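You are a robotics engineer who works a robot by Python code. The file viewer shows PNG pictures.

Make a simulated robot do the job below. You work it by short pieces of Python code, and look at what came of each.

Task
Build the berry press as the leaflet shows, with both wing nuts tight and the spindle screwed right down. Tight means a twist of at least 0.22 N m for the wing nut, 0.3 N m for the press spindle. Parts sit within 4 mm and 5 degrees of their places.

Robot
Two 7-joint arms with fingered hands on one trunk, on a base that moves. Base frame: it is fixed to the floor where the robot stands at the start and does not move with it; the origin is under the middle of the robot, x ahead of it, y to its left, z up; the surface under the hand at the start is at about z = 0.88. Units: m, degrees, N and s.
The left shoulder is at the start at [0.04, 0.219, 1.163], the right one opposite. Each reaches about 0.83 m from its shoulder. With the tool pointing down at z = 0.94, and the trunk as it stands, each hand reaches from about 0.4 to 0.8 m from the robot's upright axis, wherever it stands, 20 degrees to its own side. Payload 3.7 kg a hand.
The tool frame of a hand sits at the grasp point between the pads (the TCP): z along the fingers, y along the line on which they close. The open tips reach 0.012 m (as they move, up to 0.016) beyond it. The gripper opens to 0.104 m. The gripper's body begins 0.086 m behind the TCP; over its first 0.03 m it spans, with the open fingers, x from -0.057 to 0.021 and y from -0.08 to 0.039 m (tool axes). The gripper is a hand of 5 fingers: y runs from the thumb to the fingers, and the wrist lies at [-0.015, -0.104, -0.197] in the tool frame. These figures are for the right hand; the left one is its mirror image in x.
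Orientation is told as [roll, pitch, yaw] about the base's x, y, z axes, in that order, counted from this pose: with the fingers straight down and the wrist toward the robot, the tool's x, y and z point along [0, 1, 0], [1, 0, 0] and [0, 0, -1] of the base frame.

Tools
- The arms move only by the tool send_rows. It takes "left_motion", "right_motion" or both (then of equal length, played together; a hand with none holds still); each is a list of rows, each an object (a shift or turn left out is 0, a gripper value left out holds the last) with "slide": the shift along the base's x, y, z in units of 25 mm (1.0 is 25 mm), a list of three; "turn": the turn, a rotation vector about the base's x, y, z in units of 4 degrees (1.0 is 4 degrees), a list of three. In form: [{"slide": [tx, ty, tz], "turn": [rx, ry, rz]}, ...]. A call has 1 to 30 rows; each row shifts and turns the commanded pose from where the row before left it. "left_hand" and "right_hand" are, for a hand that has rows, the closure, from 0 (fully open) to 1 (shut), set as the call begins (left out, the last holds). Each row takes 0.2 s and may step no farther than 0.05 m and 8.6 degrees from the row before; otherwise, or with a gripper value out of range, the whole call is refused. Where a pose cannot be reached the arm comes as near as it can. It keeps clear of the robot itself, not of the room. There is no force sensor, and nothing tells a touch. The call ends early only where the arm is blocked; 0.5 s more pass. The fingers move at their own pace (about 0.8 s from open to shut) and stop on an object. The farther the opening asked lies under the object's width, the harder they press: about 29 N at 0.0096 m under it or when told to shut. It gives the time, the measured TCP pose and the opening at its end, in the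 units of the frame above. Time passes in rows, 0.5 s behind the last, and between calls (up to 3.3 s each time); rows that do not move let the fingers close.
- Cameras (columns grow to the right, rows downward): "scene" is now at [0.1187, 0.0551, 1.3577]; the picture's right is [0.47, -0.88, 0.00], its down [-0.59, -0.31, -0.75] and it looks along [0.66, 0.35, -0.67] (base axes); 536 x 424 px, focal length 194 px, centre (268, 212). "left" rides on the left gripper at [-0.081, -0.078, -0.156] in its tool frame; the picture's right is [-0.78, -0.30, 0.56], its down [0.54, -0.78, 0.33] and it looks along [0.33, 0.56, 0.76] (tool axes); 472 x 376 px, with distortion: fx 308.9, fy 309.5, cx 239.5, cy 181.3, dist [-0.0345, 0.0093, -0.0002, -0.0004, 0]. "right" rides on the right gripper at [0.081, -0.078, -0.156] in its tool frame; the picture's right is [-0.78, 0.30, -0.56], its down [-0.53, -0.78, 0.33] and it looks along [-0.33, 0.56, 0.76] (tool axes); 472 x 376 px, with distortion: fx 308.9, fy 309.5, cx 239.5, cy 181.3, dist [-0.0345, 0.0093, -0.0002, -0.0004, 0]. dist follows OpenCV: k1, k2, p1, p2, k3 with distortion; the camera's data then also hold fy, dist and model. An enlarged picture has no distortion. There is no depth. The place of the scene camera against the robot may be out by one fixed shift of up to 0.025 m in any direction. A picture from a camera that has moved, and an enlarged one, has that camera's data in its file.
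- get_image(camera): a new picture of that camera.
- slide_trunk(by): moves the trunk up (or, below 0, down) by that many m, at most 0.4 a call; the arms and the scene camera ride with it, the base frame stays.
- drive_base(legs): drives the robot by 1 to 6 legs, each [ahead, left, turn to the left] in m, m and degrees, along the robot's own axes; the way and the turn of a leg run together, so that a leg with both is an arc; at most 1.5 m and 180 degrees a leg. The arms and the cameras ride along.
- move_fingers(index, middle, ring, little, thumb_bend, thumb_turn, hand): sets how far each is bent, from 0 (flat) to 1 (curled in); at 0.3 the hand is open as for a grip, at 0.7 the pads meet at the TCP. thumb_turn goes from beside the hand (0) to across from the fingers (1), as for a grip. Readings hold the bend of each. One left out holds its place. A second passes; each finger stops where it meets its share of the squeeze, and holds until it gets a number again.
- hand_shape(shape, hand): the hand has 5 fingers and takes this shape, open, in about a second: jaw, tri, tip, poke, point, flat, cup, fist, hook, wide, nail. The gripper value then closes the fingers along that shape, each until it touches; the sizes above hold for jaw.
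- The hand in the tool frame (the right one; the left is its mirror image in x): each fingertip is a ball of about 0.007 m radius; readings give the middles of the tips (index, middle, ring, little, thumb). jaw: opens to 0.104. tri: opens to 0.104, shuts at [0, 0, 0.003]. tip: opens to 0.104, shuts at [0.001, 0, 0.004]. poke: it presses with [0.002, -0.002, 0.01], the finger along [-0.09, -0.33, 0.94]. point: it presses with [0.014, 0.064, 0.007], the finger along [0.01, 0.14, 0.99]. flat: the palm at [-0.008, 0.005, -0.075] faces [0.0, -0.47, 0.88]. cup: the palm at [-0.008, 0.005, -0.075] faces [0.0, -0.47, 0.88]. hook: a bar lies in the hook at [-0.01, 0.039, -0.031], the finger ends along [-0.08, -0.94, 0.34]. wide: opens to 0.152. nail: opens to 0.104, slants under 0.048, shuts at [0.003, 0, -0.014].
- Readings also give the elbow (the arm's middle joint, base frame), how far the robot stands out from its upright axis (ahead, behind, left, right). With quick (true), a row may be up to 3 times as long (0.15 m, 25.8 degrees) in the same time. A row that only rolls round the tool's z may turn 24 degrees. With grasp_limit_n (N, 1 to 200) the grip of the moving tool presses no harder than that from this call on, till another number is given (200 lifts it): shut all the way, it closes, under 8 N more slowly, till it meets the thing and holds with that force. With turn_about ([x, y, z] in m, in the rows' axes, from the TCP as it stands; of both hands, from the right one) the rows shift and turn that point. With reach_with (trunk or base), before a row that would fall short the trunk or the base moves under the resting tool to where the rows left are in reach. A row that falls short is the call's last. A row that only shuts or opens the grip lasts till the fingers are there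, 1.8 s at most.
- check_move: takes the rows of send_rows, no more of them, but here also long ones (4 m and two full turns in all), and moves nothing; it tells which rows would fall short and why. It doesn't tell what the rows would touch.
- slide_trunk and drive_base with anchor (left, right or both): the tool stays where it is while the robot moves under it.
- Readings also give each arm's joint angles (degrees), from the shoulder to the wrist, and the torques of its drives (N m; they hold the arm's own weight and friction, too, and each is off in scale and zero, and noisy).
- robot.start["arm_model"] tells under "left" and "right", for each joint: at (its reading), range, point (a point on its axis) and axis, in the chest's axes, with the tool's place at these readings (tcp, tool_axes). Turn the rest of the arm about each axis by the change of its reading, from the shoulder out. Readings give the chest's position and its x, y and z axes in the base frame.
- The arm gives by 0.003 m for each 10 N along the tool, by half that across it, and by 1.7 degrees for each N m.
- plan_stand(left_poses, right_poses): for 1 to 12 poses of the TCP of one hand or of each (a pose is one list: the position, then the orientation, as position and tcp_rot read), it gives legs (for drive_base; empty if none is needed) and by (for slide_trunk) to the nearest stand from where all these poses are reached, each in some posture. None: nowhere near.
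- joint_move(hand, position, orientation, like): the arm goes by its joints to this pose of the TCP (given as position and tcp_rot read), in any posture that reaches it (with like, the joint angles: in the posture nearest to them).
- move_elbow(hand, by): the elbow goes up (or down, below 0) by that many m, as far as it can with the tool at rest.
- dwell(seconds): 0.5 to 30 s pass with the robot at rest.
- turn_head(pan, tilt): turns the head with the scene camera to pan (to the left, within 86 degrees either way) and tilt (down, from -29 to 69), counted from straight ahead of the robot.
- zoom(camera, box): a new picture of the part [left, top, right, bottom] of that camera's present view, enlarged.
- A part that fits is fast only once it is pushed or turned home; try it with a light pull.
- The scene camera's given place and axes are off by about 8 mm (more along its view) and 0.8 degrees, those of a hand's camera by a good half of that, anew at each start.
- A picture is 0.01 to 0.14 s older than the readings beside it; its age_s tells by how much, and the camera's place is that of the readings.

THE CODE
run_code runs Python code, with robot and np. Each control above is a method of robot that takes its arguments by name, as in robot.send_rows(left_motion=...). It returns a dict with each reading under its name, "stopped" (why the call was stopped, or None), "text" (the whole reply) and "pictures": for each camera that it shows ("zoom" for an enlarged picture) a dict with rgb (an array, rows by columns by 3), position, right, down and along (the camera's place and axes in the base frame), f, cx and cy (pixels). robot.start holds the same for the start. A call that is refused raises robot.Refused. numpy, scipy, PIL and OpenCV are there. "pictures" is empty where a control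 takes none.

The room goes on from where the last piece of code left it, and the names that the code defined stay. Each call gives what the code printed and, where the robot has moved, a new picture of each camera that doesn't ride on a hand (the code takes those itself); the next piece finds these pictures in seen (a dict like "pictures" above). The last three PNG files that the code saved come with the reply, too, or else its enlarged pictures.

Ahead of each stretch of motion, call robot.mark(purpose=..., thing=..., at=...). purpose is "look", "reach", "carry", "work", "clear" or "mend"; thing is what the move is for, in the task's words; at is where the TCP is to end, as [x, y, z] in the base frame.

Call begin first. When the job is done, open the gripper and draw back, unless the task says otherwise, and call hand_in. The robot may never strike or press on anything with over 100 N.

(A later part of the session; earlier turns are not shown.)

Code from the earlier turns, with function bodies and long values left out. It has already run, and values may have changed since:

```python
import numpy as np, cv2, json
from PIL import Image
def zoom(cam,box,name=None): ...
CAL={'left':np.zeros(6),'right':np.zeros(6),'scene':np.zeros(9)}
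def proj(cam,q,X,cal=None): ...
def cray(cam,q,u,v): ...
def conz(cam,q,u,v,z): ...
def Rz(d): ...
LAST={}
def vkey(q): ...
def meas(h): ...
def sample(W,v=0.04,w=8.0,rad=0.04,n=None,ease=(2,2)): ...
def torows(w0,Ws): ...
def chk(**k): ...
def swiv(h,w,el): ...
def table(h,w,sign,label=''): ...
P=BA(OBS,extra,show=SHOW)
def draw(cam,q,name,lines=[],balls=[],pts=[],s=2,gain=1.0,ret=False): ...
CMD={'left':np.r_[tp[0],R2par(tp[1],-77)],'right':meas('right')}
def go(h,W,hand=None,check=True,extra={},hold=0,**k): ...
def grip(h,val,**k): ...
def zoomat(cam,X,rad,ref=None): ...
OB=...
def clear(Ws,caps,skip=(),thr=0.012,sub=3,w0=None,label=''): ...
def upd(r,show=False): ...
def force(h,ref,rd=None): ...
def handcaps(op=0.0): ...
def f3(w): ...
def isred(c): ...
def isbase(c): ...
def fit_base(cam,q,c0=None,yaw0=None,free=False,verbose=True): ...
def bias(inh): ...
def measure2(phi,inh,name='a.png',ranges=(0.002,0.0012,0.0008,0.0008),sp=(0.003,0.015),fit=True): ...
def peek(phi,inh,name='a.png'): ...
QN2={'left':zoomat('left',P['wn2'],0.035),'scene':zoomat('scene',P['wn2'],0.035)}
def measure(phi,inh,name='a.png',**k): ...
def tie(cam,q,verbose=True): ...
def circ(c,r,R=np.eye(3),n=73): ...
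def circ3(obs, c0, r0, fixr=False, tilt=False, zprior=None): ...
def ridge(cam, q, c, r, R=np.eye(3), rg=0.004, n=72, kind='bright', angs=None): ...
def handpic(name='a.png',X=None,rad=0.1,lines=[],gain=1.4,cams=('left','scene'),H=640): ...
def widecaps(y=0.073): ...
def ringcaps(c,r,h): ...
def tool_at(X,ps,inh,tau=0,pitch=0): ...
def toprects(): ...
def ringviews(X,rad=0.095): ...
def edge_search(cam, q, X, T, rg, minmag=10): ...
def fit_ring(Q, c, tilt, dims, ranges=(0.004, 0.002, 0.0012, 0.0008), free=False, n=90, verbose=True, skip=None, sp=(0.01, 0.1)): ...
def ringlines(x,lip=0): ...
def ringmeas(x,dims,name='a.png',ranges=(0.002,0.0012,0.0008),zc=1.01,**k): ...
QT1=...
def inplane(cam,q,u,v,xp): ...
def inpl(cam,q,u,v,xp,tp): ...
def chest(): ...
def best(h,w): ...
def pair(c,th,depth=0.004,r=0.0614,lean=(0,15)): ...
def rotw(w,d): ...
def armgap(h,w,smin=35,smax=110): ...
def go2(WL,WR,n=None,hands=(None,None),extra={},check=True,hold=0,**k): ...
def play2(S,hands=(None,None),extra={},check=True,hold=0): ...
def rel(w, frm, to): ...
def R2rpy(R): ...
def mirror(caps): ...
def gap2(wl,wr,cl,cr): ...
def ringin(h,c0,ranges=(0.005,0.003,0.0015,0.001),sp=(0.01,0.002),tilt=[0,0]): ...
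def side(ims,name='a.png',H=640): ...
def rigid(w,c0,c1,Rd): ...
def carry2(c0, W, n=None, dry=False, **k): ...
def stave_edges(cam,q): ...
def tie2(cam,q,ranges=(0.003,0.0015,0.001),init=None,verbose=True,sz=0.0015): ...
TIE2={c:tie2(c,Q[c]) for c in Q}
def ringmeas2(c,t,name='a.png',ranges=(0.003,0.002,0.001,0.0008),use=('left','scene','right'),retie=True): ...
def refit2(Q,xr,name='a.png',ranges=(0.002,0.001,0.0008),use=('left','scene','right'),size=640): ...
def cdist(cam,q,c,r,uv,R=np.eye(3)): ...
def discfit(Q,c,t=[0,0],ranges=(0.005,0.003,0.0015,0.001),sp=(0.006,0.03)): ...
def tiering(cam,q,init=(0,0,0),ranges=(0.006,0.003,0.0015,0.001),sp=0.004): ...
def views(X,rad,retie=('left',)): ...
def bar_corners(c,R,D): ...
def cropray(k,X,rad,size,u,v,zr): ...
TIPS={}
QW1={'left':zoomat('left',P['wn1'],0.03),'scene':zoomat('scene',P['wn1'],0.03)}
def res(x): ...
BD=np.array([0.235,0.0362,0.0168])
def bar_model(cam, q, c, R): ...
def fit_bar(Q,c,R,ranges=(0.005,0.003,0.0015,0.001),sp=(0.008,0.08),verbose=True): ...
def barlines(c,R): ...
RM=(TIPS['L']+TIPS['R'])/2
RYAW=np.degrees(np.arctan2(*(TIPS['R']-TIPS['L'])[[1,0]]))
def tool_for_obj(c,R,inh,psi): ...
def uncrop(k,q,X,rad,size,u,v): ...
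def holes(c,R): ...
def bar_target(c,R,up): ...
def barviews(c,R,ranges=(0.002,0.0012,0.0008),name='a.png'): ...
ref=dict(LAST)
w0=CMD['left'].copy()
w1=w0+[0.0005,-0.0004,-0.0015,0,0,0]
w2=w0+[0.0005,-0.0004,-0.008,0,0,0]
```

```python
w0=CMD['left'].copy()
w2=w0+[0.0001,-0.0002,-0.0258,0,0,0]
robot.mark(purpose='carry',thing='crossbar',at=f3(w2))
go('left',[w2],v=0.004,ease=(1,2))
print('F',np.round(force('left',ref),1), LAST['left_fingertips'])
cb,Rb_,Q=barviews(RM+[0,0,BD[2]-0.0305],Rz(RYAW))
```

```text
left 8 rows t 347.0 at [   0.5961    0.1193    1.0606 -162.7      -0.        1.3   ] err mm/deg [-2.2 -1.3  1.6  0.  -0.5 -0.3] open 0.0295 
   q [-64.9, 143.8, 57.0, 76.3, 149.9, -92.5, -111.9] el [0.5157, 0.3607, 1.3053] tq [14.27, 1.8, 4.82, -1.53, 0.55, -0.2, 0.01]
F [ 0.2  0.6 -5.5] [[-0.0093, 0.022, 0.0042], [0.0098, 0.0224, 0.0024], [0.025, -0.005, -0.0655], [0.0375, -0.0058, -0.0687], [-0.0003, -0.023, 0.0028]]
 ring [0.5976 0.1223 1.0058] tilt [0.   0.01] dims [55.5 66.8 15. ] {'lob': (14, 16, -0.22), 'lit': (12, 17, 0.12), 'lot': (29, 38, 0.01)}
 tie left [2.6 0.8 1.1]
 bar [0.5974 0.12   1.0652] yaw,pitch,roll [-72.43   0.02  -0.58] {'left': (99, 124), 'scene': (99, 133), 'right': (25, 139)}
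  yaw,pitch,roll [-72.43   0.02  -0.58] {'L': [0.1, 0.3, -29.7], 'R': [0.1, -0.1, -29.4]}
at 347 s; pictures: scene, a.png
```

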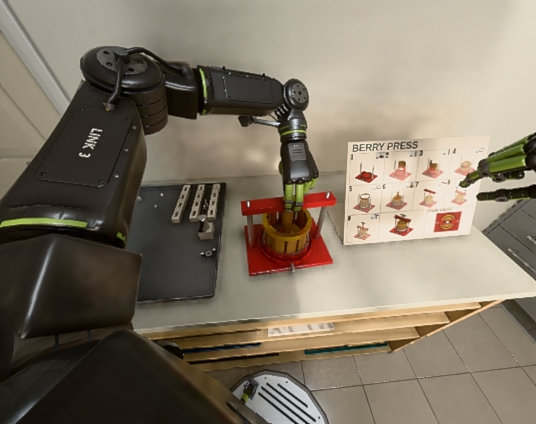

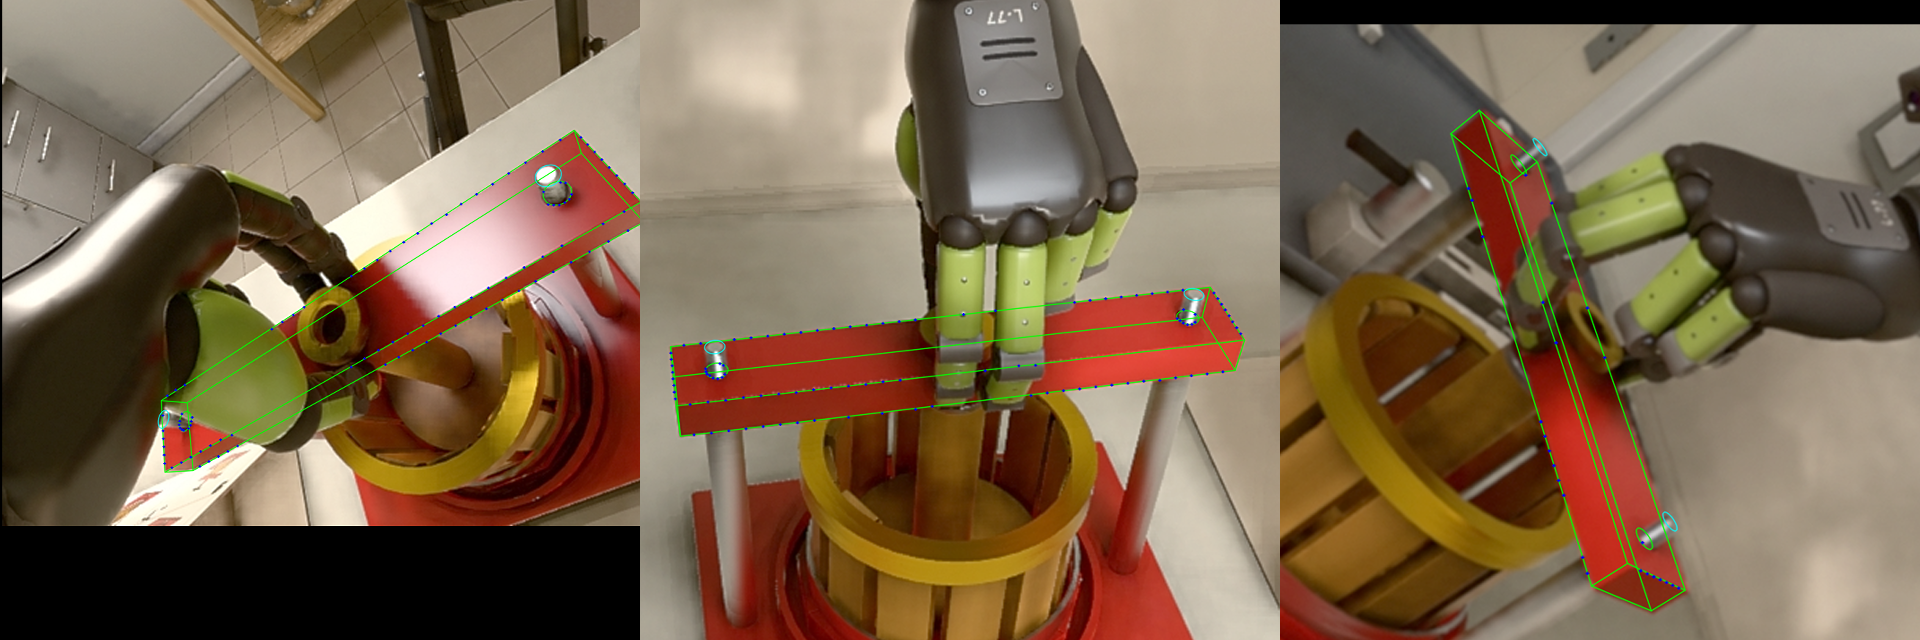

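```python
print({k:np.round(v,4) for k,v in P.items() if k in('wn1','wn2','sp')})
print(type(QW1),list(QW1.keys()) if isinstance(QW1,dict) else len(QW1)); print(type(QN2),list(QN2.keys()) if isinstance(QN2,dict) else len(QN2)); print(list(QT1.keys()))
a=zoomat('scene',np.r_[P['wn1'][:2],0.895],0.03); b=zoomat('scene',np.r_[P['wn2'][:2],0.895],0.03); c=zoomat('scene',np.r_[P['sp'][:2],0.93],0.06)
L=zoom('scene',[340,125,500,252])
side([a['rgb'],b['rgb'],c['rgb']],'a.png',480)
Image.fromarray(cv2.resize(L['rgb'],None,fx=2.2,fy=2.2,interpolation=cv2.INTER_CUBIC)).save('b.png')
```

```text
{'sp': array([0.6004, 0.3707, 0.966 ]), 'wn1': array([0.5241, 0.3376, 0.8986]), 'wn2': array([0.7227, 0.4235, 0.8987])}
<class 'dict'> ['left', 'scene']
<class 'dict'> ['left', 'scene']
['full', 'bar', 'sp', 'wn1', 'wn2', 'sbar', 'ssp', 'swn1', 'spl']
at 347 s; pictures: a.png, b.png
```

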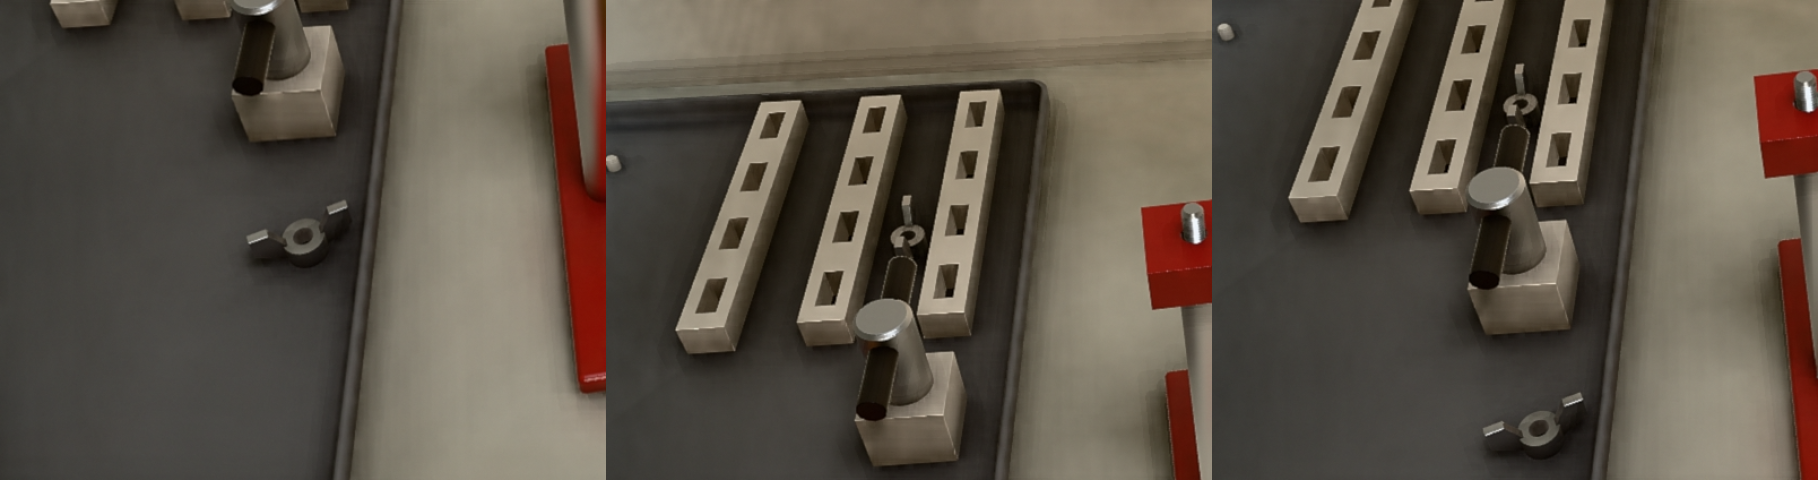

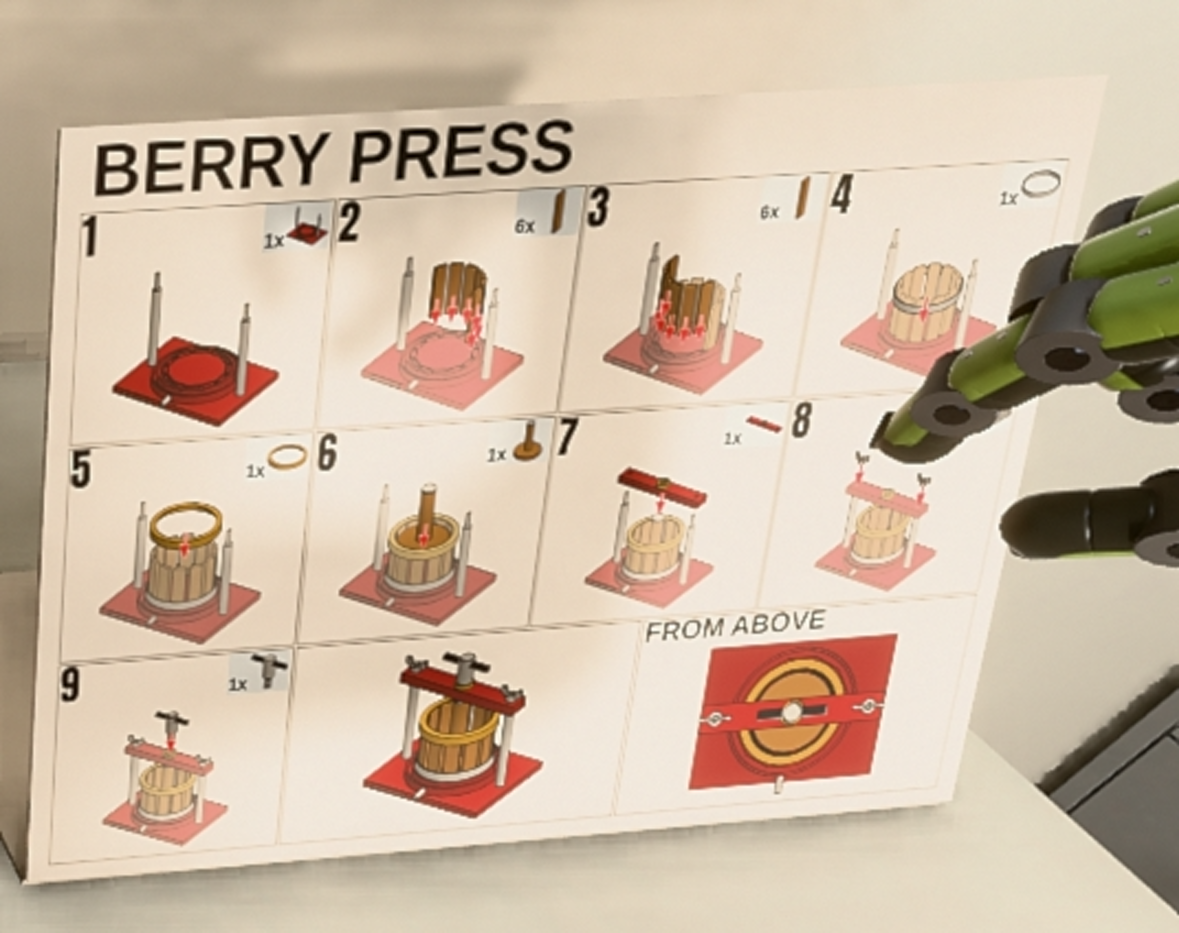

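```python
def gm(q,g=1.5): return np.clip((q['rgb']/255.)**(1/g)*255,0,255).astype(np.uint8)
side([gm(QW1['left']),gm(QT1['wn1']),gm(QN2['left'])],'a.png',490)
side([gm(QT1['sp']),gm(QT1['spl']),gm(QT1['wn2'])],'b.png',490)
for n,q in [('QW1',QW1['left']),('QT1',QT1['wn1']),('QN2',QN2['left']),('sp',QT1['sp']),('spl',QT1['spl'])]:
    print(n,np.round(q['position'],3),np.round(q['along'],2),q['f'],q.get('hd'),vkey(q) in CAL)
z=robot.start['arm_model']['left']; print(z)
print(LAST["left joints allow a turn about the tool's z of"])
```

```text
QW1 [0.412 0.472 1.096] [ 0.46 -0.46 -0.76] 1653.4 None False
QT1 [0.333 0.517 1.111] [ 0.65 -0.04 -0.76] 1791.3 None False
QN2 [0.625 0.572 1.112] [ 0.6  -0.43 -0.68] 1424.8 None False
sp [0.333 0.517 1.111] [ 0.65 -0.04 -0.76] 829.0 None False
spl [0.225 0.118 1.394] [ 0.7   0.17 -0.69] 1157.9 None False
{'at': [18.93, 67.6, 27.98, 111.8, 72.77, -105.26, 10.53], 'range': [[-66.0, 170.0], [-23.0, 147.0], [-147.0, 147.0], [2.0, 144.0], [-164.0, 164.0], [-115.0, 115.0], [-172.0, 172.0]], 'point': [[0.0388, 0.1479, 0.001], [0.0388, 0.2165, 0.0011], [0.0506, 0.3045, -0.033], [0.092, 0.5135, -0.0985], [0.1556, 0.5152, -0.0268], [0.2747, 0.4796, 0.1287], [0.3078, 0.4797, 0.0848]], 'axis': [[0.0, -1.0, -0.0023], [0.9456, -0.0007, 0.3254], [-0.124, -0.9254, 0.3582], [0.7093, -0.3351, -0.6201], [-0.5982, 0.1791, -0.781], [-0.1459, -0.9828, -0.1135], [-0.6027, -0.0027, 0.798]], 'slides': [False, False, False, False, False, False, False], 'tcp': [0.3793, 0.4653, -0.0685], 'tool_axes': [[0.0002, 1.0, 0.0035], [1.0, -0.0002, 0.0011], [0.0011, 0.0035, -1.0]]}
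[10.0, -100.0]
at 347 s; pictures: a.png, b.png
```

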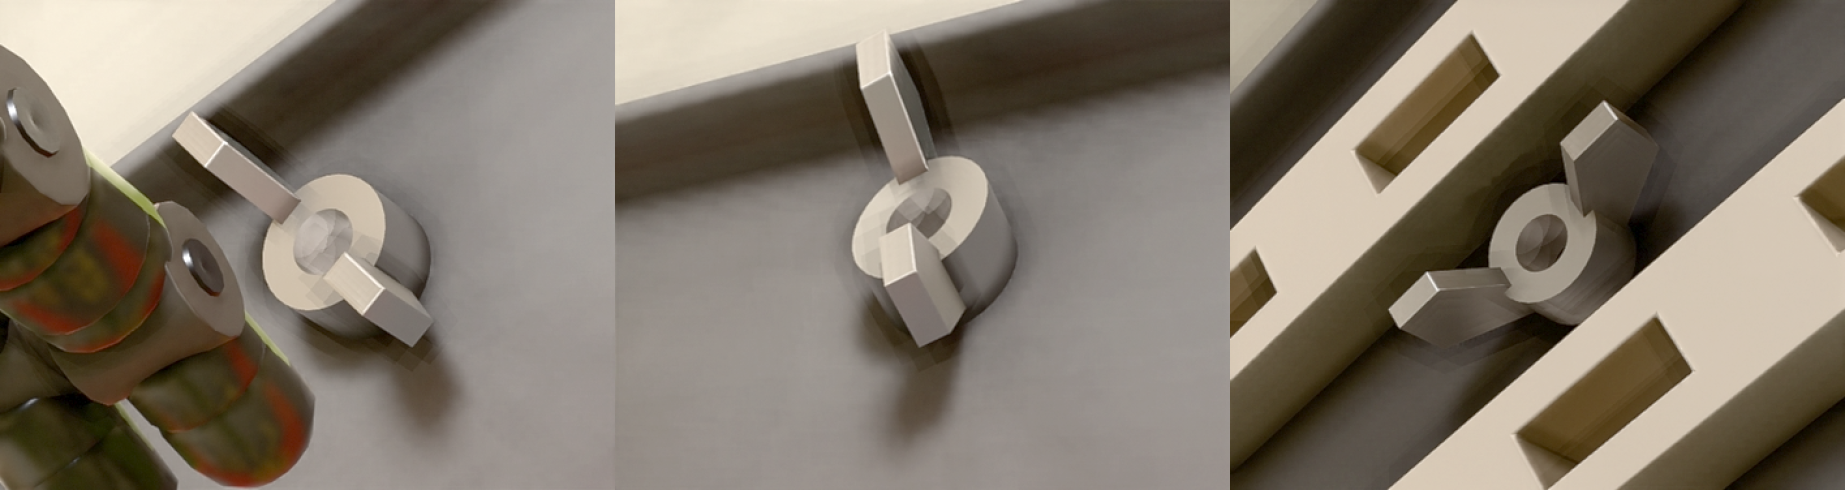

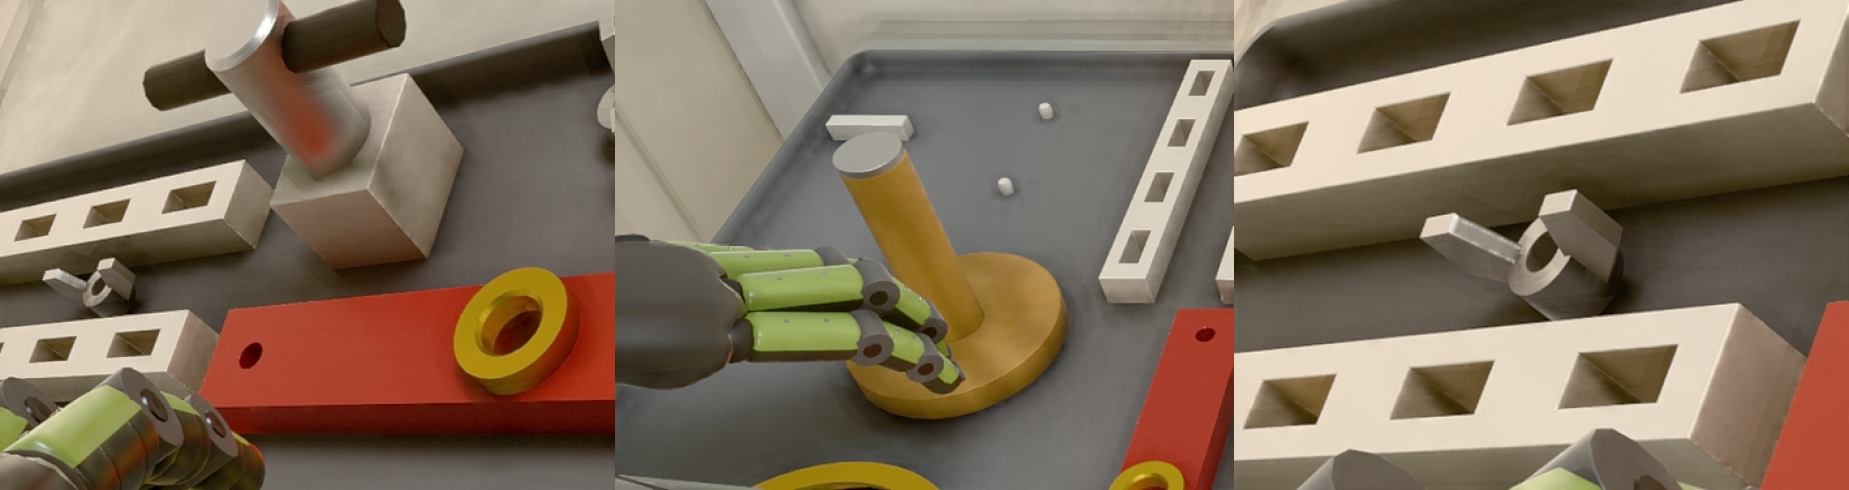

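```python
def up2(q,s=2,g=1.5): return cv2.resize(gm(q,g),None,fx=s,fy=s,interpolation=cv2.INTER_CUBIC)
Image.fromarray(np.hstack([up2(QW1['left']),up2(QT1['wn1'])])).save('a.png')
Image.fromarray(np.hstack([up2(QN2['left'],g=1.9),up2(QT1['wn2'],g=1.9)])).save('b.png')
print(CAL['left'],CAL['scene'],CAL['right'],CAL.get('odo'),TIE2)
```

```text
[ 0.0014 -0.0037 -0.0011  0.0001  0.0006 -0.0036] [-0.0048  0.0033  0.0022 -0.0037 -0.006   0.0003 -0.0007  0.0045 -0.0101] [-0.0042  0.0011 -0.0014  0.0055 -0.0044 -0.0051] [ 0.      0.0001  0.0018 -0.0005  0.0003 -0.0022] {'left': array([0.0026, 0.0008, 0.0011]), 'scene': array([-0.0002, -0.0008,  0.0006]), 'right': array([ 0.0048, -0.003 ,  0.0018])}
at 347 s; pictures: a.png, b.png
```

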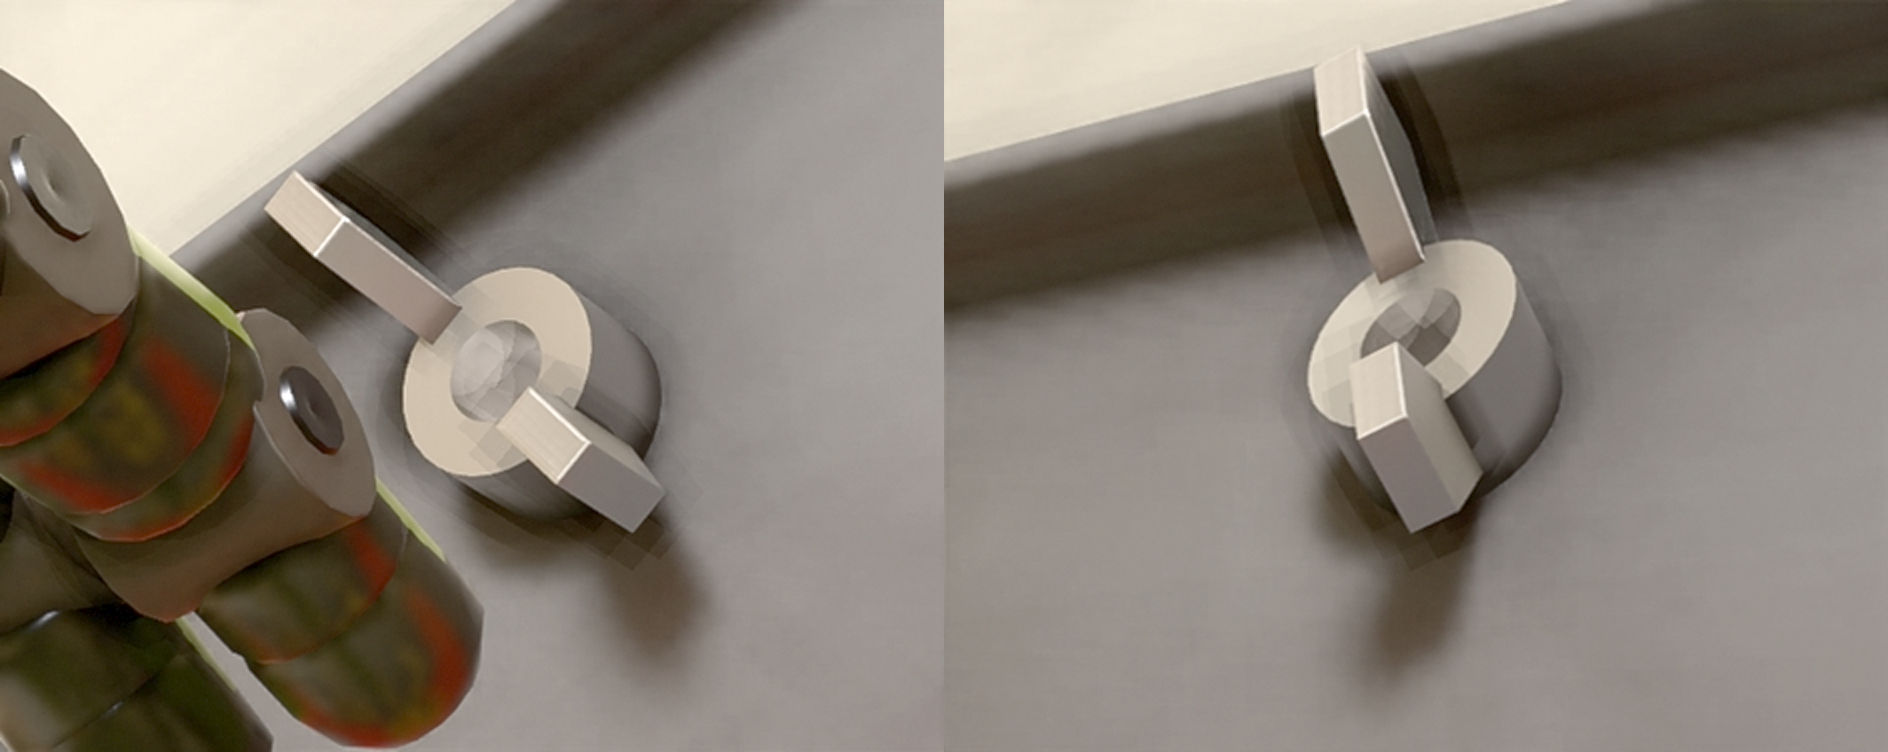

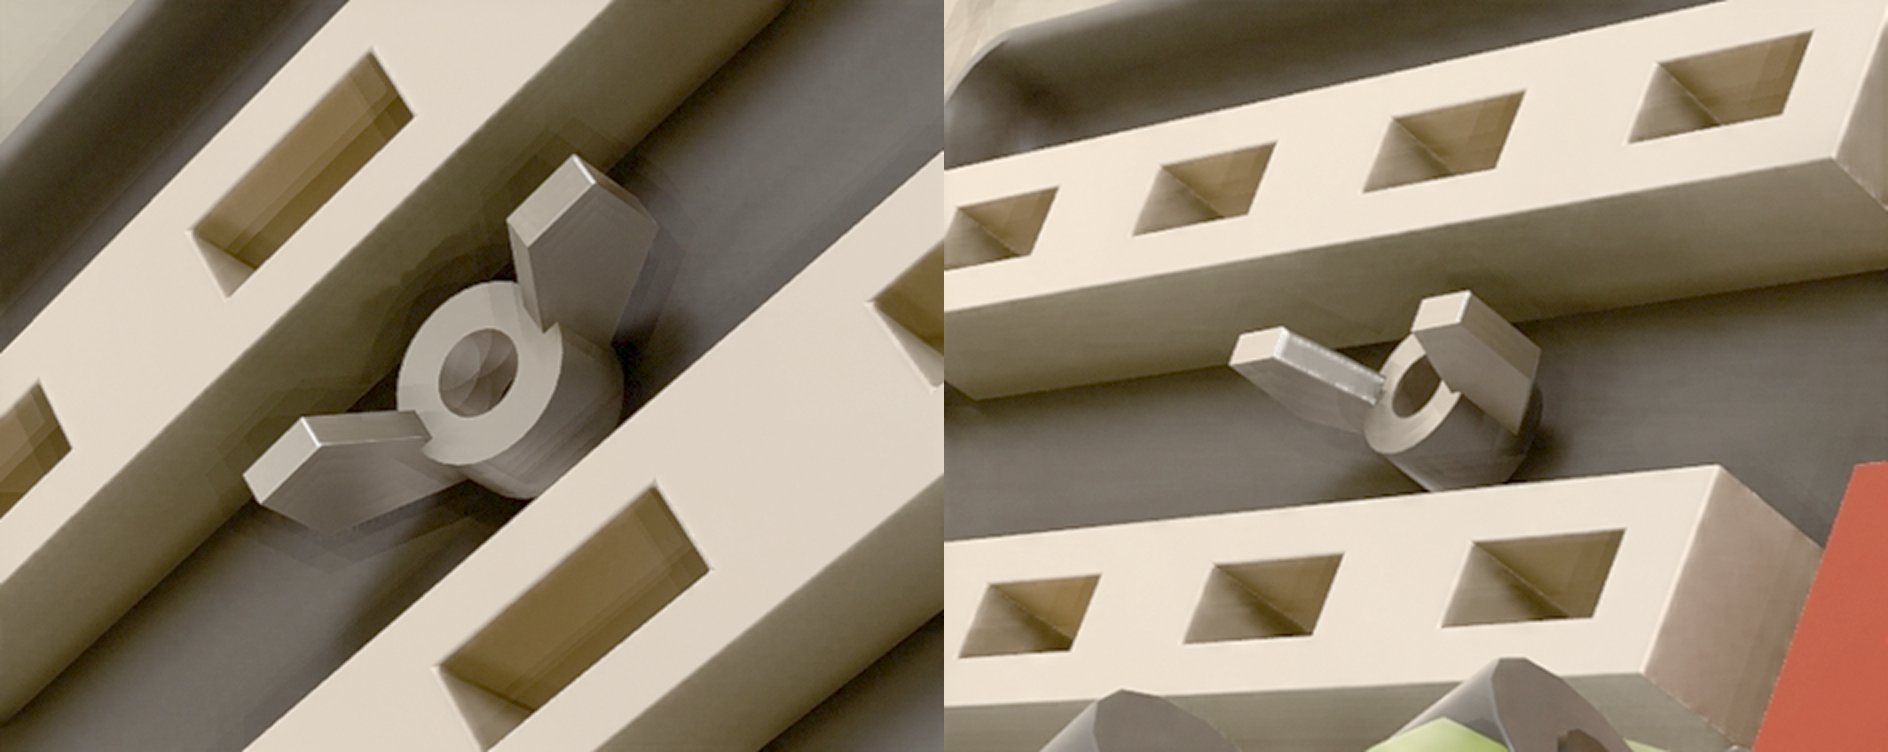

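```python
from scipy.optimize import least_squares
obsN=[(QW1['left'],0,{(1,'C'):[(265,208),(296,172)],(1,'B'):[(317,256),(346,217)],(1,'A'):[(432,343),(461,307)],(-1,'B'):[(497,425),(530,387)],(-1,'C'):[(559,481),(588,443)],(-1,'D'):[(633,532),(665,493)]},
   [(520,267),(592,335),(403,400),(470,475),(575,290),(420,450)],[(505,320),(540,360),(450,385),(480,422)],[(661,395),(655,368),(535,517)],0),
 (QT1['wn1'],944,{(1,'C'):[(1315,68),(1361,45)],(1,'B'):[(1321,136),(1367,113)],(1,'A'):[(1379,281),(1423,259)],(-1,'B'):[(1351,366),(1397,343)],(-1,'C'):[(1358,438),(1405,416)],(-1,'D'):[(1412,532),(1459,510)]},
   [(1465,239),(1516,285),(1308,378),(1340,427),(1490,357)],[(1440,289),(1461,315)],[(1562,385),(1540,445),(1505,482)],0),
 (QN2['left'],0,{(1,'C'):[(575,155),(592,181)],(1,'B'):[(507,222),(523,249)],(-1,'C'):[(244,478),(262,504)],(-1,'B'):[(302,418),(319,445)],(-1,'A'):[(415,412),(432,437)]},
   [(505,281),(398,390),(562,345),(450,464),(530,425),(435,315)],[(490,328),(519,358),(439,388),(465,417)],[(622,385),(525,498)],1)]
def unp(x): return dict(R=x[0],H=x[1],t=x[2],A=(x[3],x[1]),B=(x[4],x[5]),C=(x[6],x[5]),D=(x[7],x[8]),rh=x[9])
def resN(x):
    m=unp(x);r=[]
    for i,(q,off,pr,top,hole,bot,n) in enumerate(obsN):
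        c=np.r_[x[10+3*i:12+3*i],0.887];Rn=Rz(x[12+3*i])
        for (s,k),uv in pr.items():
            X=np.array([c+Rn@[s*m[k][0],b*m['t'],m[k][1]] for b in (1,-1)]);p=proj('left',q,X);uv=(np.array(uv)-[off,0]+0.5)/2
            if np.abs(p-uv).sum()>np.abs(p[::-1]-uv).sum(): p=p[::-1]
            r+=list((p-uv).ravel())
        for pts,rr,z in ((top,m['R'],m['H']),(hole,m['rh'],m['H']),(bot,m['R'],0)):
            for u,v in pts:
                X=conz('left',q,(u-off+.5)/2,(v+.5)/2,0.887+z);r.append((np.linalg.norm(X[:2]-c[:2])-rr)*5000)
    return np.array(r)
x0=np.r_[.009,.011,.002,.007,.016,.022,.022,.022,.012,.004, .524,.338,-75, .524,.338,-75, .723,.424,-160]
f=least_squares(resN,x0,x_scale=np.where(np.abs(x0)>5,1,1e-3));NM=unp(f.x);print({k:np.round(np.array(v)*1e3,1) for k,v in NM.items()},np.round(f.x[10:],4),np.std(f.fun))
# q7 axis in tool frame
z=robot.start['arm_model']['left'];Rt=np.array(z['tool_axes']).T
a7=Rt.T@np.array(z['axis'][6]);p7=Rt.T@(np.array(z['point'][6])-z['tcp']);print(a7,p7,'closest to tcp',p7-a7*(p7@a7))
```

```text
{'R': np.float64(8.9), 'H': np.float64(10.9), 't': np.float64(1.9), 'A': array([ 7.1, 10.9]), 'B': array([12.9, 21.7]), 'C': array([20.9, 21.7]), 'D': array([20.7, 10.7]), 'rh': np.float64(4.3)} [   0.5224    0.3378  -55.9509    0.5245    0.3382  -55.9783    0.7221    0.4233 -164.9501] 0.5915900517881851
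[-0.     -0.6018 -0.7987] [ 0.0149 -0.0713 -0.1533] closest to tcp [ 0.0149  0.0282 -0.0212]
at 347 s; pictures: none, as the robot has not moved
```

```python
print('swivel        ',' '.join('%3d'%a for a in range(0,181,15)))
for nm,p in (('L',np.r_[TIPS['L'][:2],1.088]),('R',np.r_[TIPS['R'][:2],1.088])):
    for psi in range(120,-241,-30): table('left',np.r_[p,psi,0,0],-1,f'{nm} {psi}')
for psi in (124,34,-56,-146): table('left',np.r_[.523,.338,.903,psi,0,0],-1,f'wn1 {psi}')
for psi in (105,15,-75,-165): table('left',np.r_[.722,.423,.903,psi,0,0],-1,f'wn2 {psi}')
print(swiv('left',CMD['left'],np.array([LAST['left_elbow']])))
```

```text
swivel           0  15  30  45  60  75  90 105 120 135 150 165 180
L 120            .   .   .   .   .   .   .   .   1   .   .   .   . |   .   .   .   .   .   .   .   .   1   .   .   .   .
L 90             .   .   .   .   .   .   .   .   3   5   .   .   . |   .   .   .   .   .   .   .   .   3   .   .   .   .
L 60             .   .   .   .   .   .   .   0  14   3   .   .   . |   .   .   .   .   .   .   .   0   9   0   .   .   .
L 30             .   .   .   .   .   .   0  11  11   .   .   .   . |   .   .   .   .   .   .   .  11  11   5   .   .   .
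L 0              .   .   .   .   .   6   6   6   .   .   .   .   . |   .   .   .   .   .   .   4   6   6   6   .   .   .
L -30            .   .   .   5   9   9   9   .   .   .   .   .   . |   .   .   .   .   .   .   9   9   9   9   .   .   .
L -60            .   .   2  15  18  18   8   .   .   .   .   .   . |   .   .   .   .   .   .  18  18  18  11   .   .   .
L -90            .   .   0  13  25  30  29   .   .   .   .   .   . |   .   .   .   .   .   .  21  29  13   .   .   .   .
L -120           .   .   .   2  13  23  31  11   .   .   .   .   . |   .   .   .   .   .   .   1  20   8   .   .   .   .
L -150           .   .   .   .   .   7  15  20   2   .   .   .   . |   .   .   .   .   .   .   .  12  10   .   .   .   .
L -180           .   .   .   .   .   .   0   8  11   .   .   .   . |   .   .   .   .   .   .   .   5  11   3   .   .   .
L -210           .   .   .   .   .   .   .   .   7   0   .   .   . |   .   .   .   .   .   .   .   .   6   .   .   .   .
L -240           .   .   .   .   .   .   .   .   1   .   .   .   . |   .   .   .   .   .   .   .   .   1   .   .   .   .
R 120            .   .   .   .   .   .   .   .   .   .   1   .   . |   .   .   .   .   .   .   .   .   .   .   .   .   .
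R 90             .   .   .   .   .   .   .   .   .   5   6   .   . |   .   .   .   .   .   .   .   .   .   .   .   .   .
R 60             .   .   .   .   .   .   .   .   8  18   8   .   . |   .   .   .   .   .   .   .   .   .   .   .   .   .
R 30             .   .   .   .   .   .   .  10  21  20   8   .   . |   .   .   .   .   .   .   .   .   .   .   .   .   .
R 0              .   .   .   .   .   6  17  28  29  15   3   .   . |   .   .   .   .   .   .   .   .   .   .   .   .   .
R -30            .   .   .   6  15  26  34  34  23   8   .   .   . |   .   .   .   .   .   .   .   2   3   .   .   .   .
R -60            .   .   8  18  30  40  40  37  18   2   .   .   . |   .   .   .   .   .   .   .   4   6   .   .   .   .
R -90            .   .   9  20  31  42  51  36  18   1   .   .   . |   .   .   .   .   .   .   .   2   4   .   .   .   .
R -120           .   .   1  11  20  29  36  23   8   .   .   .   . |   .   .   .   .   .   .   .   .   .   .   .   .   .
R -150           .   .   .   .   2   9  15  20   8   .   .   .   . |   .   .   .   .   .   .   .   .   .   .   .   .   .
R -180           .   .   .   .   .   .   .   .   3   4   .   .   . |   .   .   .   .   .   .   .   .   .   .   .   .   .
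R -210 none
R -240           .   .   .   .   .   .   .   .   .   .   1   .   . |   .   .   .   .   .   .   .   .   .   .   .   .   .
wn1 124          .   .   .   .   .   .   .   6   5   .   .   .   . |   .   .   .   .   .   .   .   .   1   3   .   .   .
wn1 34           0   0   0   0   0   0   0   0   .   .   .   .   . |   .   .   .   .   .   .   .   0   0   0   0   .   .
wn1 -56          .   2  14  17  17  17   1   .   .   .   2   0   . |   .   .   .   4   5   9  17  17  17  17  17   0   .
wn1 -146         .   .   .   .   .  11  22  31   .   .   .   .   . |   .   .   .   .   .   .   .   .  17  18   4   .   .
wn2 105          .   .   .   .   .   0   7  15  17   .   .   .   . |   .   .   .   .   .   .   .   .   .   .   0   .   .
wn2 15          23  25  28  33  39  44  44  32   .   .   .   .   . |   .   .   .   .   .   .   .   .  24  27  20   9   .
wn2 -75          2   8  15  22  29  37  43  28  12   .   .   .   . |   .   .   .   .   .   .   .   .   .   .   .   3   1
wn2 -165 none
[116.1576]
at 347 s; pictures: none, as the robot has not moved
```

```python
def nutlines(c,R,col=(0,255,0)):
    L=[]
    for z,r in ((0,.009),(.011,.009),(.011,.0043)):
        L.append(([c+R@[r*np.cos(a),r*np.sin(a),z] for a in np.linspace(0,2*np.pi,33)],col))
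    O=[(.007,.011),(.013,.0218),(.021,.0218),(.021,.0108),(.009,.003)]
    for s in (1,-1):
        for b in (1,-1): L.append(([c+R@[s*x,b*.0019,z] for x,z in O],col))
        for x,z in O[:4]: L.append(([c+R@[s*x,b*.0019,z] for b in (1,-1)],col))
    return L
N1=np.array([.5235,.338,.887]);N2=np.array([.7221,.4233,.887])
# rim: outer silhouette line in two hand views + scene
def plane(cam,q,a,b):
    o,d1=cray(cam,q,*a);o,d2=cray(cam,q,*b);n=np.cross(d1,d2);return n/np.linalg.norm(n),o
qs=zoomat('scene',N1+[0,0,.008],0.03);CAL[vkey(qs)]=np.r_[TIE2['scene'],0,0,0]
for z in (0.885,0.89,0.895,0.90):
    o=[]
    for q,pts,c in ((QW1['left'],[(172/2,251/2),(516/2,0)],f.x[10:12]),(QT1['wn1'],[(0,162/2),(625/2,0)],f.x[13:15])):
        X=np.array([conz('left',q,u,v,z)[:2]-c for u,v in pts]);t=X[1]-X[0];t/=np.linalg.norm(t);o.append((round(float(np.cross(t,X[0]))*1e3,1),round(float(np.degrees(np.arctan2(t[1],t[0]))),1)))
    print(z,o)
Vv=np.array([-np.sin(np.radians(13)),np.cos(np.radians(13)),0]);Uv=np.array([Vv[1],-Vv[0],0])
ls=nutlines(N1,Rz(-56))+[([N1+Vv*v+Uv*u+[0,0,.008] for u in (-.04,.04)],(255,0,0)) for v in (-.025,-.03,-.035,-.04)]
im1=draw('scene',qs,None,lines=ls,gain=1.5,ret=True)
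q2=zoomat('scene',N2+[0,0,.008],0.03);CAL[vkey(q2)]=np.r_[TIE2['scene'],0,0,0]
im2=draw('scene',q2,None,lines=nutlines(N2,Rz(15)),gain=1.5,ret=True)
side([im1,im2],'a.png',740)
for nm,pts in (('far edge',[(0,585),(657,0)]),('near edge',[(243,750),(943,152)])):
    X=np.array([conz('left',QN2['left'],u/2,v/2,0.905)-N2 for u,v in pts]);print(nm,np.round(X@np.c_[Uv,Vv]*1e3,1))
print({k:v for k,v in OB.items() if not k.startswith('S')})
```

```text
0.885 [(42.9, -167.2), (46.4, -166.9)]
0.89 [(38.3, -167.2), (40.7, -166.9)]
0.895 [(33.7, -167.2), (35.0, -166.9)]
0.9 [(29.1, -167.2), (29.2, -166.9)]
far edge [[ 52.2 -15.9]
 [-33.5 -12.4]]
near edge [[ 35.7  20.1]
 [-43.9  20.3]]
{'postL': ('cyl', array([0.5672, 0.2153, 1.0467]), 0.0075, 0.885, 1.047), 'postR': ('cyl', array([0.6262, 0.0247, 1.0467]), 0.0075, 0.885, 1.047), 'rodL': ('cyl', array([0.5672, 0.2153, 1.0467]), 0.0035, 0.885, 1.077), 'rodR': ('cyl', array([0.6262, 0.0247, 1.0467]), 0.0035, 0.885, 1.077), 'dish': ('cyl', array([0.5966, 0.1197, 0.9184]), 0.082, 0.885, 0.9184), 'spindle': ('cyl', array([0.6004, 0.3707, 0.966 ]), 0.013, 0.885, 0.966), 'table': ('box', array([0.6626, 0.153 , 0.865 ]), array([[ 0.9744, -0.225 ,  0.    ],
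       [ 0.225 ,  0.9744,  0.    ],
       [ 0.    ,  0.    ,  1.    ]]), [0.58, 1.3, 0.046]), 'wall': ('box', array([1.0426, 0.2407, 1.    ]), array([[ 0.9744, -0.225 ,  0.    ],
       [ 0.225 ,  0.9744,  0.    ],
       [ 0.    ,  0.    ,  1.    ]]), [0.2, 3, 2]), 'leaflet': ('box', array([ 0.73, -0.25,  0.99]), array([[ 0.9744, -0.225 ,  0.    ],
       [ 0.225 ,  0.9744,  0.    ],
       [ 0.    ,  0.    ,  1.    ]]), [0.13, 0.42, 0.23]), 'rackA': ('box', array([0.7289, 0.5184, 0.895 ]), array([[ 0.9744, -0.225 ,  0.    ],
       [ 0.225 ,  0.9744,  0.    ],
       [ 0.    ,  0.    ,  1.    ]]), [0.197, 0.023, 0.02]), 'rackB': ('box', array([0.7424, 0.4602, 0.895 ]), array([[ 0.9744, -0.225 ,  0.    ],
       [ 0.225 ,  0.9744,  0.    ],
       [ 0.    ,  0.    ,  1.    ]]), [0.197, 0.023, 0.02]), 'rackC': ('box', array([0.756, 0.402, 0.895]), array([[ 0.9744, -0.225 ,  0.    ],
       [ 0.225 ,  0.9744,  0.    ],
       [ 0.    ,  0.    ,  1.    ]]), [0.197, 0.023, 0.02]), 'ring': ('cyl', array([0.5966, 0.1197, 1.005 ]), 0.067, 0.99, 1.005), 'stem': ('cyl', array([0.5966, 0.1197, 1.041 ]), 0.0145, 0.92, 1.041), 'handle': ('box', array([0.6004, 0.3707, 0.954 ]), array([[ 0.9744, -0.225 ,  0.    ],
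       [ 0.225 ,  0.9744,  0.    ],
       [ 0.    ,  0.    ,  1.    ]]), [0.085, 0.012, 0.012]), 'block': ('box', array([0.6004, 0.3707, 0.904 ]), array([[ 0.9744, -0.225 ,  0.    ],
       [ 0.225 ,  0.9744,  0.    ],
       [ 0.    ,  0.    ,  1.    ]]), [0.042, 0.042, 0.034]), 'wn1': ('cyl', array([0.5241, 0.3376, 0.8986]), 0.021, 0.885, 0.91)}
at 347 s; pictures: a.png
```

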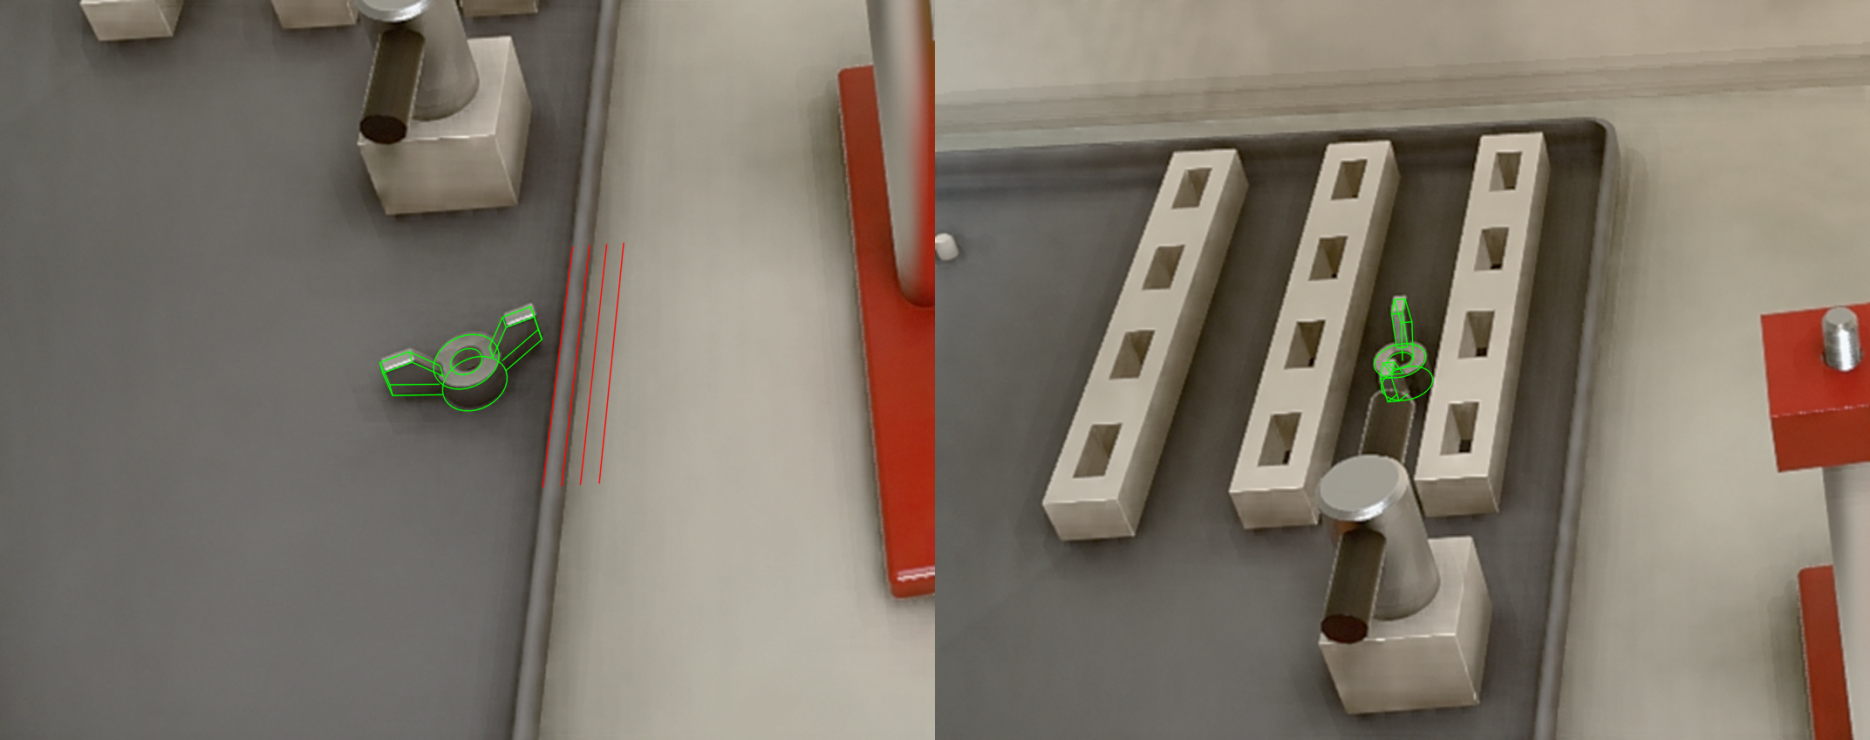

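```python
RU=Rz(13)
OB['bar']=('box',np.r_[RM[:2],1.0568],Rz(RYAW),[BD[0] if BD[0]>0.2 else 2*BD[0],0.0362,0.0168]); print(BD)
OB['bush']=('cyl',np.r_[RM[:2],1.07],0.016,1.05,1.072)
OB['rim']=('box',N1-Vv*0.027+Uv*0.15+[0,0,0.003],RU,[0.5,0.006,0.02])
for psi in (-146,-135,-125,-115):
  for tau in (-12,0,12):
    clear([np.r_[N1[:2],0.8995,psi,tau,0]],handcaps(0.015),skip=('wn1','table'),thr=0.02,label=f'{psi} {tau}')
```

```text
[0.235  0.0362 0.0168]
-146 -12 near (mm,row,part): {'handle': (-2.4, 0.0, 11.0), 'rim': (9.3, 0.0, 2.0)}
-146 0 near (mm,row,part): {'handle': (-6.9, 0.0, 10.0), 'block': (18.7, 0.0, 11.0), 'rim': (10.1, 0.0, 2.0)}
-146 12 near (mm,row,part): {'handle': (-6.2, 0.0, 10.0), 'block': (16.5, 0.0, 11.0), 'rim': (9.9, 0.0, 2.0)}
-135 -12 near (mm,row,part): {'handle': (4.2, 0.0, 10.0), 'rim': (5.3, 0.0, 2.0)}
-135 0 near (mm,row,part): {'handle': (-4.1, 0.0, 10.0), 'rim': (5.9, 0.0, 2.0)}
-135 12 near (mm,row,part): {'spindle': (19.1, 0.0, 10.0), 'handle': (-10.6, 0.0, 10.0), 'block': (18.5, 0.0, 11.0), 'rim': (5.6, 0.0, 2.0)}
-125 -12 near (mm,row,part): {'handle': (10.4, 0.0, 10.0), 'rim': (1.9, 0.0, 2.0)}
-125 0 near (mm,row,part): {'handle': (-0.6, 0.0, 10.0), 'rim': (2.3, 0.0, 2.0)}
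-125 12 near (mm,row,part): {'handle': (-9.4, 0.0, 10.0), 'rim': (2.0, 0.0, 2.0)}
-115 -12 near (mm,row,part): {'handle': (16.5, 0.0, 10.0), 'rim': (-0.9, 0.0, 2.0)}
-115 0 near (mm,row,part): {'handle': (4.3, 0.0, 10.0), 'rim': (-0.9, 0.0, 2.0)}
-115 12 near (mm,row,part): {'handle': (-6.7, 0.0, 10.0), 'rim': (-1.0, 0.0, 2.0)}
at 347 s; pictures: none, as the robot has not moved
```

```python
w0=CMD['left'].copy();wup=w0+[0,0,0.048,0,0,0]
G1=np.r_[N1[:2]+[0.001,0.0005],0.8995,-130,-16,0];H1=G1+[0,0,0.03,0,0,0]
Wa=[np.r_[0.545,0.30,1.115,-140,-8,0],np.r_[N1[:2]+[-0.005,0],1.02,-130,-16,0],H1]
Ws=sample([wup]+Wa,v=0.03,w=6,rad=0.05);print(len(Ws))
clear(Ws,handcaps(0.013),w0=wup,thr=0.025,label='to nut')
clear([H1,G1],handcaps(0.013),thr=0.02,skip=('wn1','table'),label='down')
for w in (Wa[0],Wa[1],G1): table('left',w,-1,'x')
PL=np.r_[TIPS['L'][:2],1.093,-25,-16,0]
table('left',PL,-1,'PL');table('left',PL+[0,0,0,-60,0,0],-1,'PL');table('left',PL+[0,0,0,-130,0,0],-1,'PL')
seq=[wup]+list(Ws[2::3])+[H1,G1,G1+[0,0,.1,0,0,0],np.r_[0.53,0.31,1.11,-80,-16,0],PL+[0,0,.02,0,0,0],PL]+[PL+[0,0,0,-a,0,0] for a in (30,60,90,120,150)]
print(len(seq));print(chk(left_motion=torows(w0,seq)))
```

```text
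15
to nut near (mm,row,part): {'handle': (6.0, 15.0, 11.0), 'wn1': (7.6, 15.0, 2.0), 'bush': (24.0, 0.0, 12.0), 'rim': (20.4, 15.0, 2.0)}
down near (mm,row,part): {'handle': (6.0, 0.0, 11.0), 'rim': (4.8, 1.0, 2.0)}
x                .   .   .   .   2  11  11   .   .   .   .   .   . |   .   .   .   .   .   .  19  15   5   .   .   .   .
x                .   .   .   0  12  23   .   .   .   .   .   0   . |   .   .   .   .   3  20  30  25  13   .   .   0   .
x                .   .   .   4  17  29  24   .   .   .   .   .   . |   .   .   .   .   .   .   .  35  24   8   .   .   1
PL               .   .   .   .   .   5   5   5   .   .   .   .   . |   .   .   .   .   .   .   4   5   5   5   .   .   .
PL               .   .   4  16  16  16   .   .   .   .   .   .   . |   .   .   .   .   .   .  16  16  16   6   .   .   .
PL               .   .   .   .   6  15  24  13   .   .   .   .   . |   .   .   .   .   .   .   0  16   5   .   .   .   .
17
every row is in reach
left fingertips at the last pose, as now bent (base frame): [[0.542, 0.22, 1.086], [0.544, 0.203, 1.092], [0.57, 0.209, 1.162], [0.571, 0.199, 1.17], [0.588, 0.215, 1.09]]
at 347 s; pictures: scene
```

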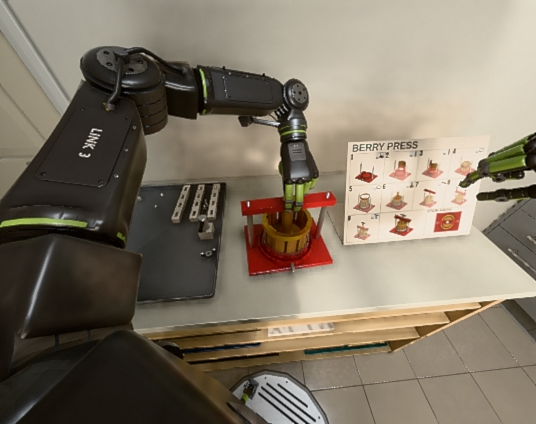

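```python
w0=CMD['left'].copy();wup=w0+[0,0,0.05,0,0,0]
robot.mark(purpose='clear',thing='crossbar',at=f3(wup))
grip('left',0.52,grasp_limit_n=8)
go('left',[wup],v=0.02,ease=(1,0))
upd(robot.hand_shape(shape='tip',hand='left'))
cb,Rb_,Q=barviews(RM+[0,0,BD[2]-0.0300],Rz(RYAW))
```

```text
t 348.5 open 0.0503 tips [[-0.0093, 0.0322, 0.0045], [0.0091, 0.0323, 0.0041], [0.0253, -0.008, -0.056], [0.0372, -0.0079, -0.063], [0.0008, -0.0324, 0.0026]] err [-2.4 -2.3 -0.7  0.  -0.5 -0.3]
left 4 rows t 349.9 at [   0.5967    0.12      1.1093 -162.7      -0.        1.3   ] err mm/deg [-1.6 -0.6  0.3  0.  -0.5 -0.3] open 0.0502 
   q [-61.0, 144.7, 58.6, 73.4, 152.1, -98.1, -109.7] el [0.5064, 0.3589, 1.3279] tq [14.48, 2.93, 5.16, -2.14, 0.74, -0.21, 0.05]
 ring [0.5961 0.1216 1.0054] tilt [-0.  0.] dims [55.5 66.8 15. ] {'lob': (11, 15, -0.17), 'lit': (12, 15, 0.04), 'lot': (27, 37, 0.03)}
 tie left [ 3.3 -0.   0.8]
 bar [0.5973 0.1198 1.0651] yaw,pitch,roll [-72.27   0.16  -0.05] {'left': (85, 108), 'scene': (98, 140), 'right': (33, 145)}
  yaw,pitch,roll [-72.27   0.16  -0.05] {'L': [-0.2, 0.1, -29.5], 'R': [0.4, -0.1, -29.7]}
at 351 s; pictures: scene, a.png
```

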